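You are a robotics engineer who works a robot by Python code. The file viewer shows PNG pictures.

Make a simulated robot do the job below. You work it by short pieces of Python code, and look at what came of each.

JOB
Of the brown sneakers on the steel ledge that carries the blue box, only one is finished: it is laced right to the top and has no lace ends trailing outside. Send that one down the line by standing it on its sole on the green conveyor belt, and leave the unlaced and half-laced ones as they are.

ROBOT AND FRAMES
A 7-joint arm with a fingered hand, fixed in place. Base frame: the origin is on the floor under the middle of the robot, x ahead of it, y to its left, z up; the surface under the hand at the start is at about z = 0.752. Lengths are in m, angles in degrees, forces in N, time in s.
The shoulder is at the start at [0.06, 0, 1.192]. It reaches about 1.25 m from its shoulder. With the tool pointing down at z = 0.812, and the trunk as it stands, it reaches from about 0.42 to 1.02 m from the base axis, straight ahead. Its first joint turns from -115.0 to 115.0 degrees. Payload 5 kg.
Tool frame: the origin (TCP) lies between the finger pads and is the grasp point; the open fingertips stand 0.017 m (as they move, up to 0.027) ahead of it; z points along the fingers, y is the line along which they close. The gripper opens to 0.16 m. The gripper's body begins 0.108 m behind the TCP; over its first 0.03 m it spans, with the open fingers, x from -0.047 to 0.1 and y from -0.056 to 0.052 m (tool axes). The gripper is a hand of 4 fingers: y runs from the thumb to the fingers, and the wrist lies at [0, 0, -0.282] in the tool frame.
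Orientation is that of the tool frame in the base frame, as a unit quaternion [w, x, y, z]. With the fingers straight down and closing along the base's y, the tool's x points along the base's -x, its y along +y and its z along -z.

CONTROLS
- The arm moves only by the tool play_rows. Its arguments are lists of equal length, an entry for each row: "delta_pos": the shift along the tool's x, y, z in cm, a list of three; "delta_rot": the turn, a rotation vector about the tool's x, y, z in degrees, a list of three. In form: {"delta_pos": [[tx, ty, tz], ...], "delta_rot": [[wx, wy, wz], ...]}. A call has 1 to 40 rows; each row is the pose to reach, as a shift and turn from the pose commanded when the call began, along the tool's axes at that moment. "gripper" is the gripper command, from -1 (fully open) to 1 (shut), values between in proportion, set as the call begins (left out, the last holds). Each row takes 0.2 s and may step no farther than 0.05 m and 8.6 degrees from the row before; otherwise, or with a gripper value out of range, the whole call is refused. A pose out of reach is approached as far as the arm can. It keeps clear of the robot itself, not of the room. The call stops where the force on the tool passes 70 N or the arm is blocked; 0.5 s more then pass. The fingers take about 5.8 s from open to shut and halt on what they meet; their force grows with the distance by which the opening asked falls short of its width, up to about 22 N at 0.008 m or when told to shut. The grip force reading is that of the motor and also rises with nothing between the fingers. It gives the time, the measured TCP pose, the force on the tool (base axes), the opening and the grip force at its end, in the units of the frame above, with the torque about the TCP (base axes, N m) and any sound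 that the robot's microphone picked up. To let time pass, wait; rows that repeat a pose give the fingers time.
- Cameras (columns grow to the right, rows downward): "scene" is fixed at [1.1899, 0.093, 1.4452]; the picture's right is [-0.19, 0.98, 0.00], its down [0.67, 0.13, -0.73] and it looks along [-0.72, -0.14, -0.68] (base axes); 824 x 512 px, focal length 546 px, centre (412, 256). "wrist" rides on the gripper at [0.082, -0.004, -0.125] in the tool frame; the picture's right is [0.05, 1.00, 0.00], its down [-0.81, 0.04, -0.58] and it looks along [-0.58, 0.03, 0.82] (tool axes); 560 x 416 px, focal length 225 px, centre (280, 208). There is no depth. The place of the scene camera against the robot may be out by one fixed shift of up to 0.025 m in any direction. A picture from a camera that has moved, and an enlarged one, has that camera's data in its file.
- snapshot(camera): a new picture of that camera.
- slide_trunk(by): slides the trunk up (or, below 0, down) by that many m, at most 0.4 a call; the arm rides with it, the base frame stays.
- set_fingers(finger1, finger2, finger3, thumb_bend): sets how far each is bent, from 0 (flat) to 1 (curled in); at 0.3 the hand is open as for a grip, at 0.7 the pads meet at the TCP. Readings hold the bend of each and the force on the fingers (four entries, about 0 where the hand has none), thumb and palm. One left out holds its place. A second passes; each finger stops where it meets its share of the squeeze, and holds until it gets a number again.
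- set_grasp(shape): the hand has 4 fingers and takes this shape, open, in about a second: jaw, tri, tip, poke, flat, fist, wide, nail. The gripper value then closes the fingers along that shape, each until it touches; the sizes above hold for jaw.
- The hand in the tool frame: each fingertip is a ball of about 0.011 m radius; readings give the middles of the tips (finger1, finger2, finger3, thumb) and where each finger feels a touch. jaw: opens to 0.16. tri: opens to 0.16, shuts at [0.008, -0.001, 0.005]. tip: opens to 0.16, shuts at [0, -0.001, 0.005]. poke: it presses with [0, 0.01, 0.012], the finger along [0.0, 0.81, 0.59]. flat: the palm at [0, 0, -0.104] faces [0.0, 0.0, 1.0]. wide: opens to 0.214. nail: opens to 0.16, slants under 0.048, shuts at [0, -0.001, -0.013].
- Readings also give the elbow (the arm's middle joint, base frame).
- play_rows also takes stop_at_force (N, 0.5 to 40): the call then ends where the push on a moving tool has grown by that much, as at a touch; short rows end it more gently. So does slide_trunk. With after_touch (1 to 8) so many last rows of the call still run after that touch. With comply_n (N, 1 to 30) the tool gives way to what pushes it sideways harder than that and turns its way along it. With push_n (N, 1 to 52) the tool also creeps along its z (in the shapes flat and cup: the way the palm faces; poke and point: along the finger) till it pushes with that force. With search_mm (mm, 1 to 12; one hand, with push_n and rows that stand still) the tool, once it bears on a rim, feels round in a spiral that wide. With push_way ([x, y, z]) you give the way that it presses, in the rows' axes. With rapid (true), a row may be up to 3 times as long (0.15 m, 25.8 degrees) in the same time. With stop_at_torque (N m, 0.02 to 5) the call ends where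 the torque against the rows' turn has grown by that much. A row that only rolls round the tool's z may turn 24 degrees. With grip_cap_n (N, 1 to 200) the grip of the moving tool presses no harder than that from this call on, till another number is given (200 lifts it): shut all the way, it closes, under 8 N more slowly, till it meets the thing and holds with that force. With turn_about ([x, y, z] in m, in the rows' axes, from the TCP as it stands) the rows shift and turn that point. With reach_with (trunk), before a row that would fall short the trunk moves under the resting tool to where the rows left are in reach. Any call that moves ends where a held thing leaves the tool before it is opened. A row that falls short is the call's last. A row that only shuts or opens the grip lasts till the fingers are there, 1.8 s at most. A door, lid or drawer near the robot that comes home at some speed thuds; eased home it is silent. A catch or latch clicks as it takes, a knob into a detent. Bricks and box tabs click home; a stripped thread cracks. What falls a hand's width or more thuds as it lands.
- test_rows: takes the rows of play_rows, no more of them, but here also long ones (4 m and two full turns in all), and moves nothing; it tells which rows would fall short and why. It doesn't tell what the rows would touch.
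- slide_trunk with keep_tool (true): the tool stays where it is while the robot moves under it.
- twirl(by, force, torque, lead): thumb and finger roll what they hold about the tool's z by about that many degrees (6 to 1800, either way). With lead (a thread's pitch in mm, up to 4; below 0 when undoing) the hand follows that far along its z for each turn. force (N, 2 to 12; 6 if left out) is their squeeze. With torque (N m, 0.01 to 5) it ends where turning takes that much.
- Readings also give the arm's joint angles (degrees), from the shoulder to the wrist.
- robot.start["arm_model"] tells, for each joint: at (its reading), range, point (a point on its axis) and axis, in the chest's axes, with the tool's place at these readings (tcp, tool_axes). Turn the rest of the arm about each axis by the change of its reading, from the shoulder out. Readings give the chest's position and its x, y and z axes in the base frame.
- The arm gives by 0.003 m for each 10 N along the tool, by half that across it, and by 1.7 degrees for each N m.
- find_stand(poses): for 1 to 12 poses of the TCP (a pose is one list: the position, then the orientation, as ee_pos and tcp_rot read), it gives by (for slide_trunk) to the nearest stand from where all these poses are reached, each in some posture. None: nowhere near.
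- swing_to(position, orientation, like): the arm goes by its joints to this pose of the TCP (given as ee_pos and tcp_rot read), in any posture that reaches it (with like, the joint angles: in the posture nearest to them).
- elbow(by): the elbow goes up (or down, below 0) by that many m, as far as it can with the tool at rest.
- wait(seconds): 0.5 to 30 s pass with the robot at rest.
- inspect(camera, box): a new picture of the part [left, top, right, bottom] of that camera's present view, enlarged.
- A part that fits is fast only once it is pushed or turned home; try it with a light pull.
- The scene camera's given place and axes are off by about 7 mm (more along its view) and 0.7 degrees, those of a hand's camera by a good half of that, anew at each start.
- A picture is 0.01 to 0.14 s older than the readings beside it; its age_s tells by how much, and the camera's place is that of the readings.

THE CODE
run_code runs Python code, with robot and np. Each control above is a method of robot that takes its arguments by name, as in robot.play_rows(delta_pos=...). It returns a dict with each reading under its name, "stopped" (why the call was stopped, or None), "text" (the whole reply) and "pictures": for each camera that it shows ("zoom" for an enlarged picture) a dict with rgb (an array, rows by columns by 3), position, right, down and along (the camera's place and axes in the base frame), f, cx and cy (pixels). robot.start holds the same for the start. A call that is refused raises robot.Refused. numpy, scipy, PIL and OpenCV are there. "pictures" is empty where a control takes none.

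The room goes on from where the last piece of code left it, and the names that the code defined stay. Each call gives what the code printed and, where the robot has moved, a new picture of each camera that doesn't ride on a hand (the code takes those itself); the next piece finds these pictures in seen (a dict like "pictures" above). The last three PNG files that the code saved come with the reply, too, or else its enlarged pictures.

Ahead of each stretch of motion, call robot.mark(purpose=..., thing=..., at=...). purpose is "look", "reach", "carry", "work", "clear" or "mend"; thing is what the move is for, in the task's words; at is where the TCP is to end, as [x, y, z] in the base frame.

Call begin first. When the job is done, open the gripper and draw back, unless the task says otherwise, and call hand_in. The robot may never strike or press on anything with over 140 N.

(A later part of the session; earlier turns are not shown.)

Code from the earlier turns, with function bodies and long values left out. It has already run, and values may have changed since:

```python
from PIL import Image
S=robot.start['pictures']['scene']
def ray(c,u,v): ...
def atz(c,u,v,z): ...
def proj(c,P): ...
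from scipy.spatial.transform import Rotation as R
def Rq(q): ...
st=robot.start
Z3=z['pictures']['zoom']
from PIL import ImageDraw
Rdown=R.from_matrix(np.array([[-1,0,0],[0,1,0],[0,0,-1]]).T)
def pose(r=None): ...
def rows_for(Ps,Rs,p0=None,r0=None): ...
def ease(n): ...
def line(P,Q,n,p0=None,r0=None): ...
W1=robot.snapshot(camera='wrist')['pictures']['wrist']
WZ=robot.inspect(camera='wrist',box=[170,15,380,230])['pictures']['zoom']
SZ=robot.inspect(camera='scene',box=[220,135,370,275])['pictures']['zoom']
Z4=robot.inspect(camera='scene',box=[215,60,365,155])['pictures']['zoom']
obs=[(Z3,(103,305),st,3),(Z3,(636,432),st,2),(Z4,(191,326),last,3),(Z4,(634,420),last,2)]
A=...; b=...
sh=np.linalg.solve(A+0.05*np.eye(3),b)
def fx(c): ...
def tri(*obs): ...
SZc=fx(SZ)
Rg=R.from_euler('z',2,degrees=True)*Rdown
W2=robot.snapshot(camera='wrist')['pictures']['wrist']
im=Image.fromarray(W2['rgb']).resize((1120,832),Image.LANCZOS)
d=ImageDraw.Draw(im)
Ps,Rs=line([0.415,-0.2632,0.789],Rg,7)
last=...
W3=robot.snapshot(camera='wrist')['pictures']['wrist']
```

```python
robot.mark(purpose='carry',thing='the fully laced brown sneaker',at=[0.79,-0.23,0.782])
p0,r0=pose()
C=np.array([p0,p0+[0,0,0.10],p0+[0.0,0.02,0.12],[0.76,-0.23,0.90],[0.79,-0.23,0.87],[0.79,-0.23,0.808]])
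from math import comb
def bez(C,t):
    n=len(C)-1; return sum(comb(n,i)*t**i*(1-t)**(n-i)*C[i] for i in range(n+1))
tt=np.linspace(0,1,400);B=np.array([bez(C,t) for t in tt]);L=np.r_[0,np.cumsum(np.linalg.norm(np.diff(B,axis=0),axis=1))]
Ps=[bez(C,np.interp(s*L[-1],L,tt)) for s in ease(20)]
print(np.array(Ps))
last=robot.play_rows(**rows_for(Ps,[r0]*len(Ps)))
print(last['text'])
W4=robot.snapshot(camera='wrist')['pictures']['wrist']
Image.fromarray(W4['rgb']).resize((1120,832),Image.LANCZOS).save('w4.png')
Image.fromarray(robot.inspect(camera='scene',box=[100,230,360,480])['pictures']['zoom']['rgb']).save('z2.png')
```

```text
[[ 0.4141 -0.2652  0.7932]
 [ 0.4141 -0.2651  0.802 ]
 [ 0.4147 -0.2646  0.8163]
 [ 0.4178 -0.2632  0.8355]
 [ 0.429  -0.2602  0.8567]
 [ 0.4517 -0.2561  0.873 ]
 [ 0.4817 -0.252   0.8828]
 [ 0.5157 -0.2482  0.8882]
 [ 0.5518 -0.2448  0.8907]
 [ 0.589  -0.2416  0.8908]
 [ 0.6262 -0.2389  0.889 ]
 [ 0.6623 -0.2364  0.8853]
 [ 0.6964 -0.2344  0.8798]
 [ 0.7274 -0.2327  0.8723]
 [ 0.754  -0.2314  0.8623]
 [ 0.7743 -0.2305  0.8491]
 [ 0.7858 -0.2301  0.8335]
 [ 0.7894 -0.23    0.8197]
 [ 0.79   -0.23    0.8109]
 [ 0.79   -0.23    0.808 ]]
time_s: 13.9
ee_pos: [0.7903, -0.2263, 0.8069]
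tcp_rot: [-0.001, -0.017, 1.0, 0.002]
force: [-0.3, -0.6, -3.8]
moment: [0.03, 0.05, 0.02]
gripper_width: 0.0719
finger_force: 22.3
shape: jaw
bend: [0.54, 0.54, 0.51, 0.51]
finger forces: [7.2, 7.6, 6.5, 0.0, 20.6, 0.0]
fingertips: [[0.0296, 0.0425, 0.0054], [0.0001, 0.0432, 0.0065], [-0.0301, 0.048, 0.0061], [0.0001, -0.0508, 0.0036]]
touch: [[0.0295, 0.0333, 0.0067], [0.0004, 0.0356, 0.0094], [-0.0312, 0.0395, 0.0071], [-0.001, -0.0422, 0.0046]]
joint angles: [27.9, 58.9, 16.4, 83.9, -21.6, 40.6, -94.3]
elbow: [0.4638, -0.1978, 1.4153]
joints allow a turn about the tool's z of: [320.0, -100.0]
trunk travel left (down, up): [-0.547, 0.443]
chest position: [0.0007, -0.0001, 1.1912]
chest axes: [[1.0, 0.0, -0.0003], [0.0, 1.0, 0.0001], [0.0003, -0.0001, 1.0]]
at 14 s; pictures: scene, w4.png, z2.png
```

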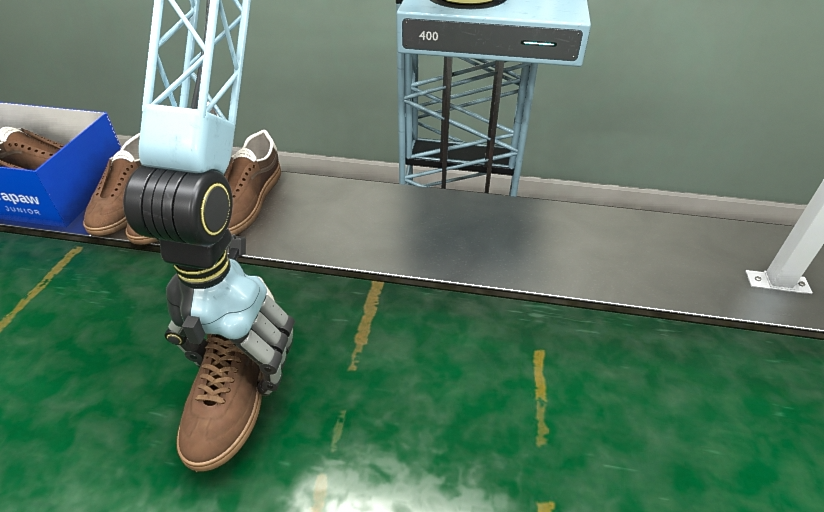

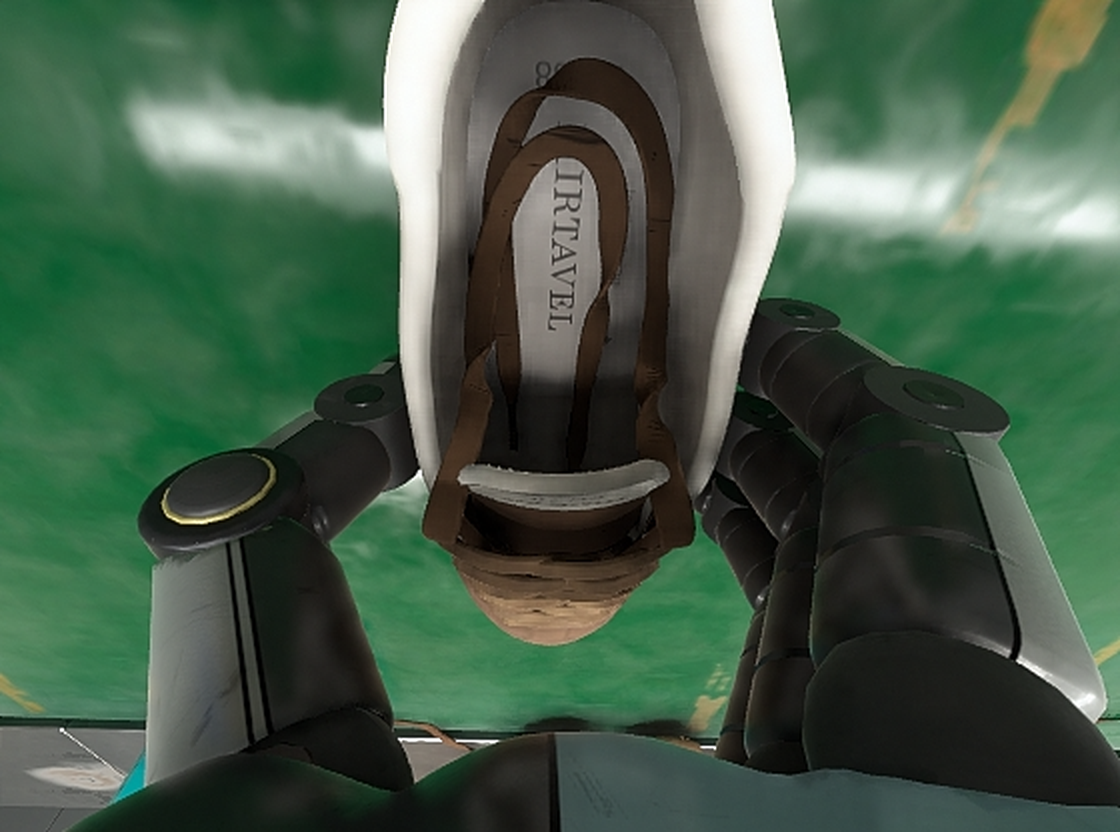

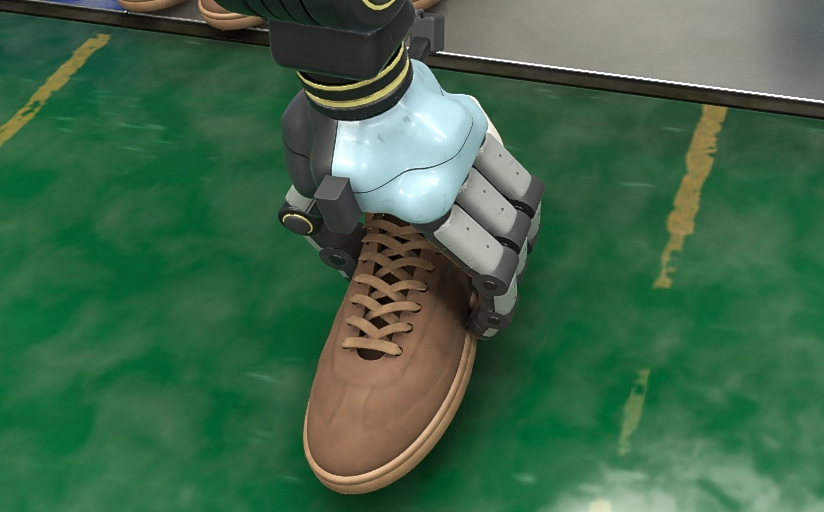

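```python
robot.mark(purpose='carry',thing='the fully laced brown sneaker',at=[0.79,-0.226,0.781])
zs=[0.45,0.9,1.3,1.6,1.85,2.1,2.3,2.5,2.7,2.9,3.1,3.3,3.5,3.7]
last=robot.play_rows(delta_pos=[[0,0,z] for z in zs],delta_rot=[[0,0,0]]*len(zs),stop_at_force=3.0)
print(last['text'])
```

```text
time_s: 16.6
ee_pos: [0.7906, -0.2294, 0.7831]
tcp_rot: [0.001, -0.016, 1.0, 0.003]
force: [0.3, -0.5, -0.9]
moment: [0.05, -0.02, -0.02]
gripper_width: 0.0719
finger_force: 22.0
shape: jaw
bend: [0.54, 0.54, 0.51, 0.51]
finger forces: [7.1, 8.0, 6.7, 0.0, 20.7, 0.0]
fingertips: [[0.0296, 0.0425, 0.0054], [0.0001, 0.0432, 0.0065], [-0.0301, 0.048, 0.0061], [0.0001, -0.0508, 0.0036]]
touch: [[0.0302, 0.0338, 0.006], [0.0001, 0.0376, 0.01], [-0.032, 0.0397, 0.0074], [-0.0013, -0.0424, 0.0042]]
joint angles: [27.7, 61.0, 16.0, 83.0, -22.0, 39.0, -94.2]
elbow: [0.4708, -0.201, 1.3943]
joints allow a turn about the tool's z of: [320.0, -100.0]
trunk travel left (down, up): [-0.547, 0.443]
chest position: [0.0006, -0.0001, 1.1911]
chest axes: [[1.0, 0.0, -0.0002], [0.0, 1.0, 0.0001], [0.0002, -0.0001, 1.0]]
stopped in row 11: the force on the tool changed by as much as was asked; the commanded pose now lies on the row's line, as far along as the tool got
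at 17 s; pictures: scene
```

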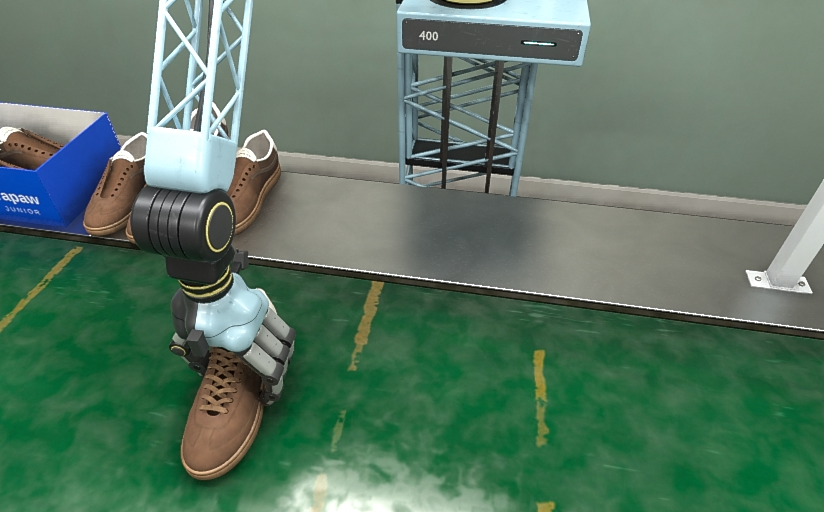

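```python
robot.mark(purpose='clear',thing='the fully laced brown sneaker',at=[0.76,-0.13,1.04])
last=robot.play_rows(delta_pos=[[0,0,0]],delta_rot=[[0,0,0]],gripper=-0.45)
print(last['gripper_width'],last['finger forces'],last['force'],last['stopped'])
if last['gripper_width']>0.10 and max(last['finger forces'])<1:
    p0,r0=pose()
    C=np.array([p0,p0+[0,0,0.14],p0+[0,0,0.22],[0.76,-0.13,1.04]])
    B=np.array([bez(C,t) for t in tt]);L=np.r_[0,np.cumsum(np.linalg.norm(np.diff(B,axis=0),axis=1))]
    Ps=[bez(C,np.interp(s*L[-1],L,tt)) for s in ease(13)]
    last=robot.play_rows(**rows_for(Ps,[r0]*len(Ps)),gripper=-1)
    print(last['text'])
F=robot.snapshot(camera='scene')['pictures']['scene']
Image.fromarray(np.vstack([S['rgb'][80:280,:330],F['rgb'][80:280,:330]])).resize((825,1000),Image.LANCZOS).save('cmp.png')
Image.fromarray(robot.inspect(camera='scene',box=[120,270,340,490])['pictures']['zoom']['rgb']).save('z2.png')
Image.fromarray(robot.snapshot(camera='wrist')['pictures']['wrist']['rgb']).save('w5.png')
```

```text
0.1151 [0.0, 0.1, 0.1, 0.0, 0.1, 0.0] [-0.4, -0.5, -0.2] None
time_s: 21.4
ee_pos: [0.7612, -0.1281, 1.0379]
tcp_rot: [0.0, -0.016, 1.0, 0.001]
force: [-0.6, 0.1, -0.2]
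moment: [0.01, -0.04, 0.04]
gripper_width: 0.1602
finger_force: 0.1
shape: jaw
bend: [0.29, 0.3, 0.3, 0.26]
finger forces: [0.0, 0.0, 0.1, 0.0, 0.1, 0.1]
fingertips: [[0.0304, 0.0912, 0.0071], [-0.0003, 0.09, 0.0068], [-0.03, 0.0891, 0.0056], [-0.0006, -0.0935, 0.0042]]
joint angles: [25.8, 37.3, 22.0, 93.1, -16.4, 52.8, -89.7]
elbow: [0.3697, -0.1322, 1.5649]
joints allow a turn about the tool's z of: [320.0, -110.0]
trunk travel left (down, up): [-0.547, 0.443]
chest position: [0.0004, -0.0, 1.1912]
chest axes: [[1.0, 0.0, 0.0], [0.0, 1.0, 0.0], [0.0, 0.0, 1.0]]
at 21 s; pictures: scene, cmp.png, z2.png, w5.png
```

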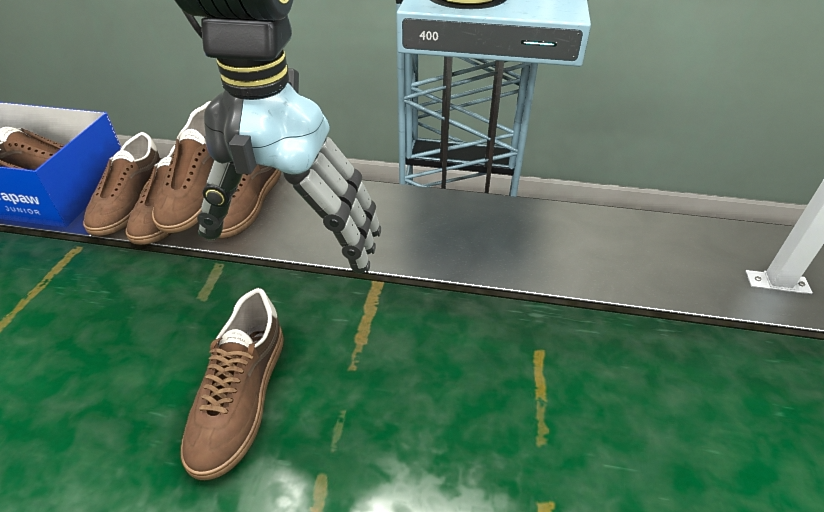

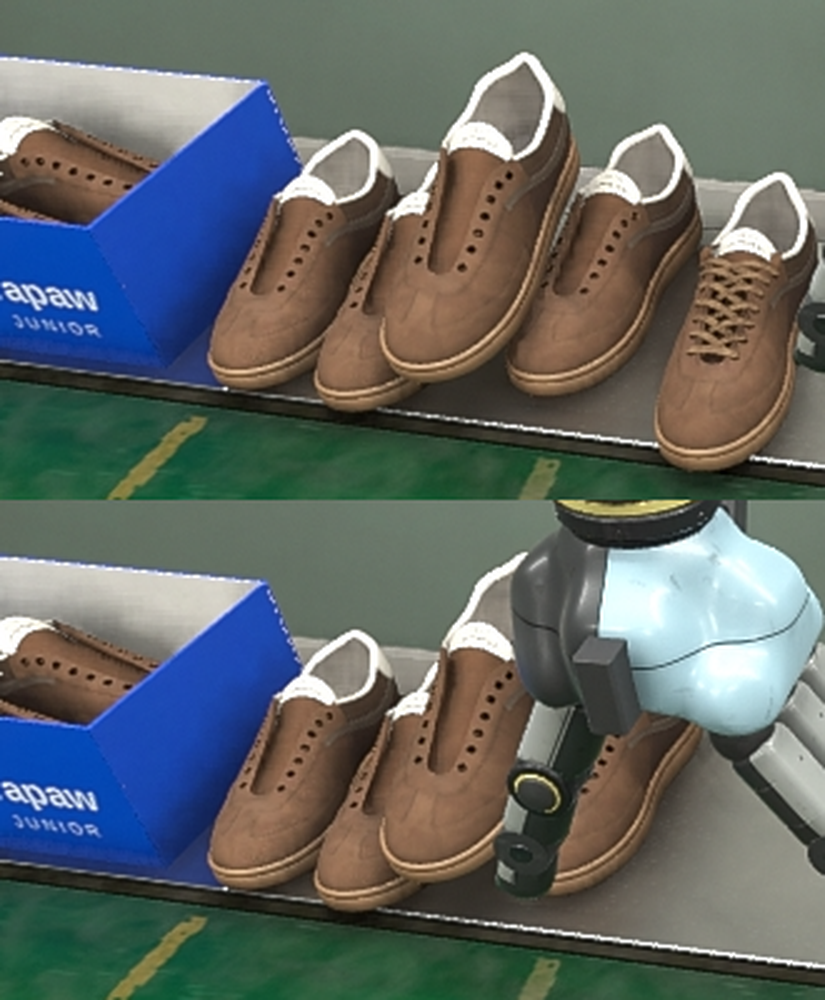

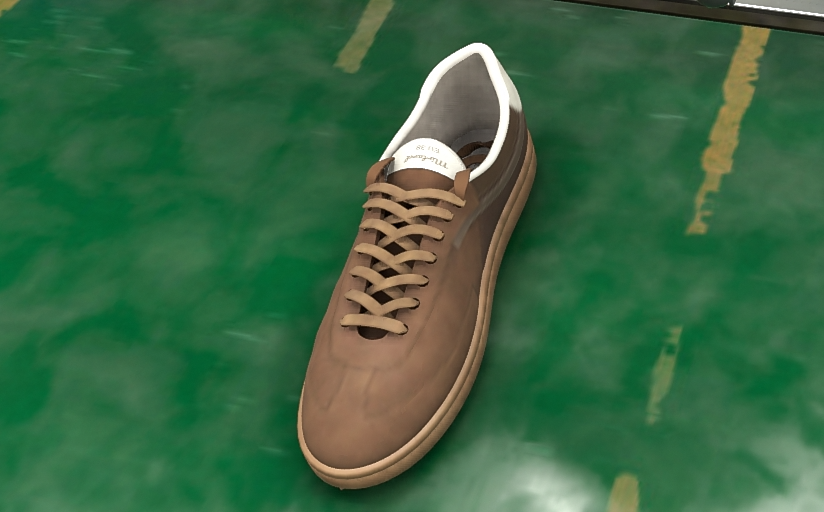

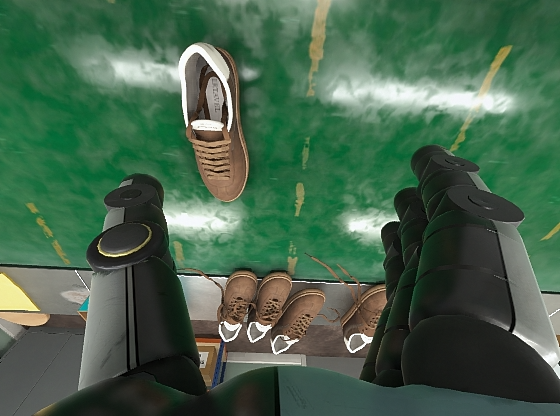

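Request:
hand_in()

```text
Handed in.
```

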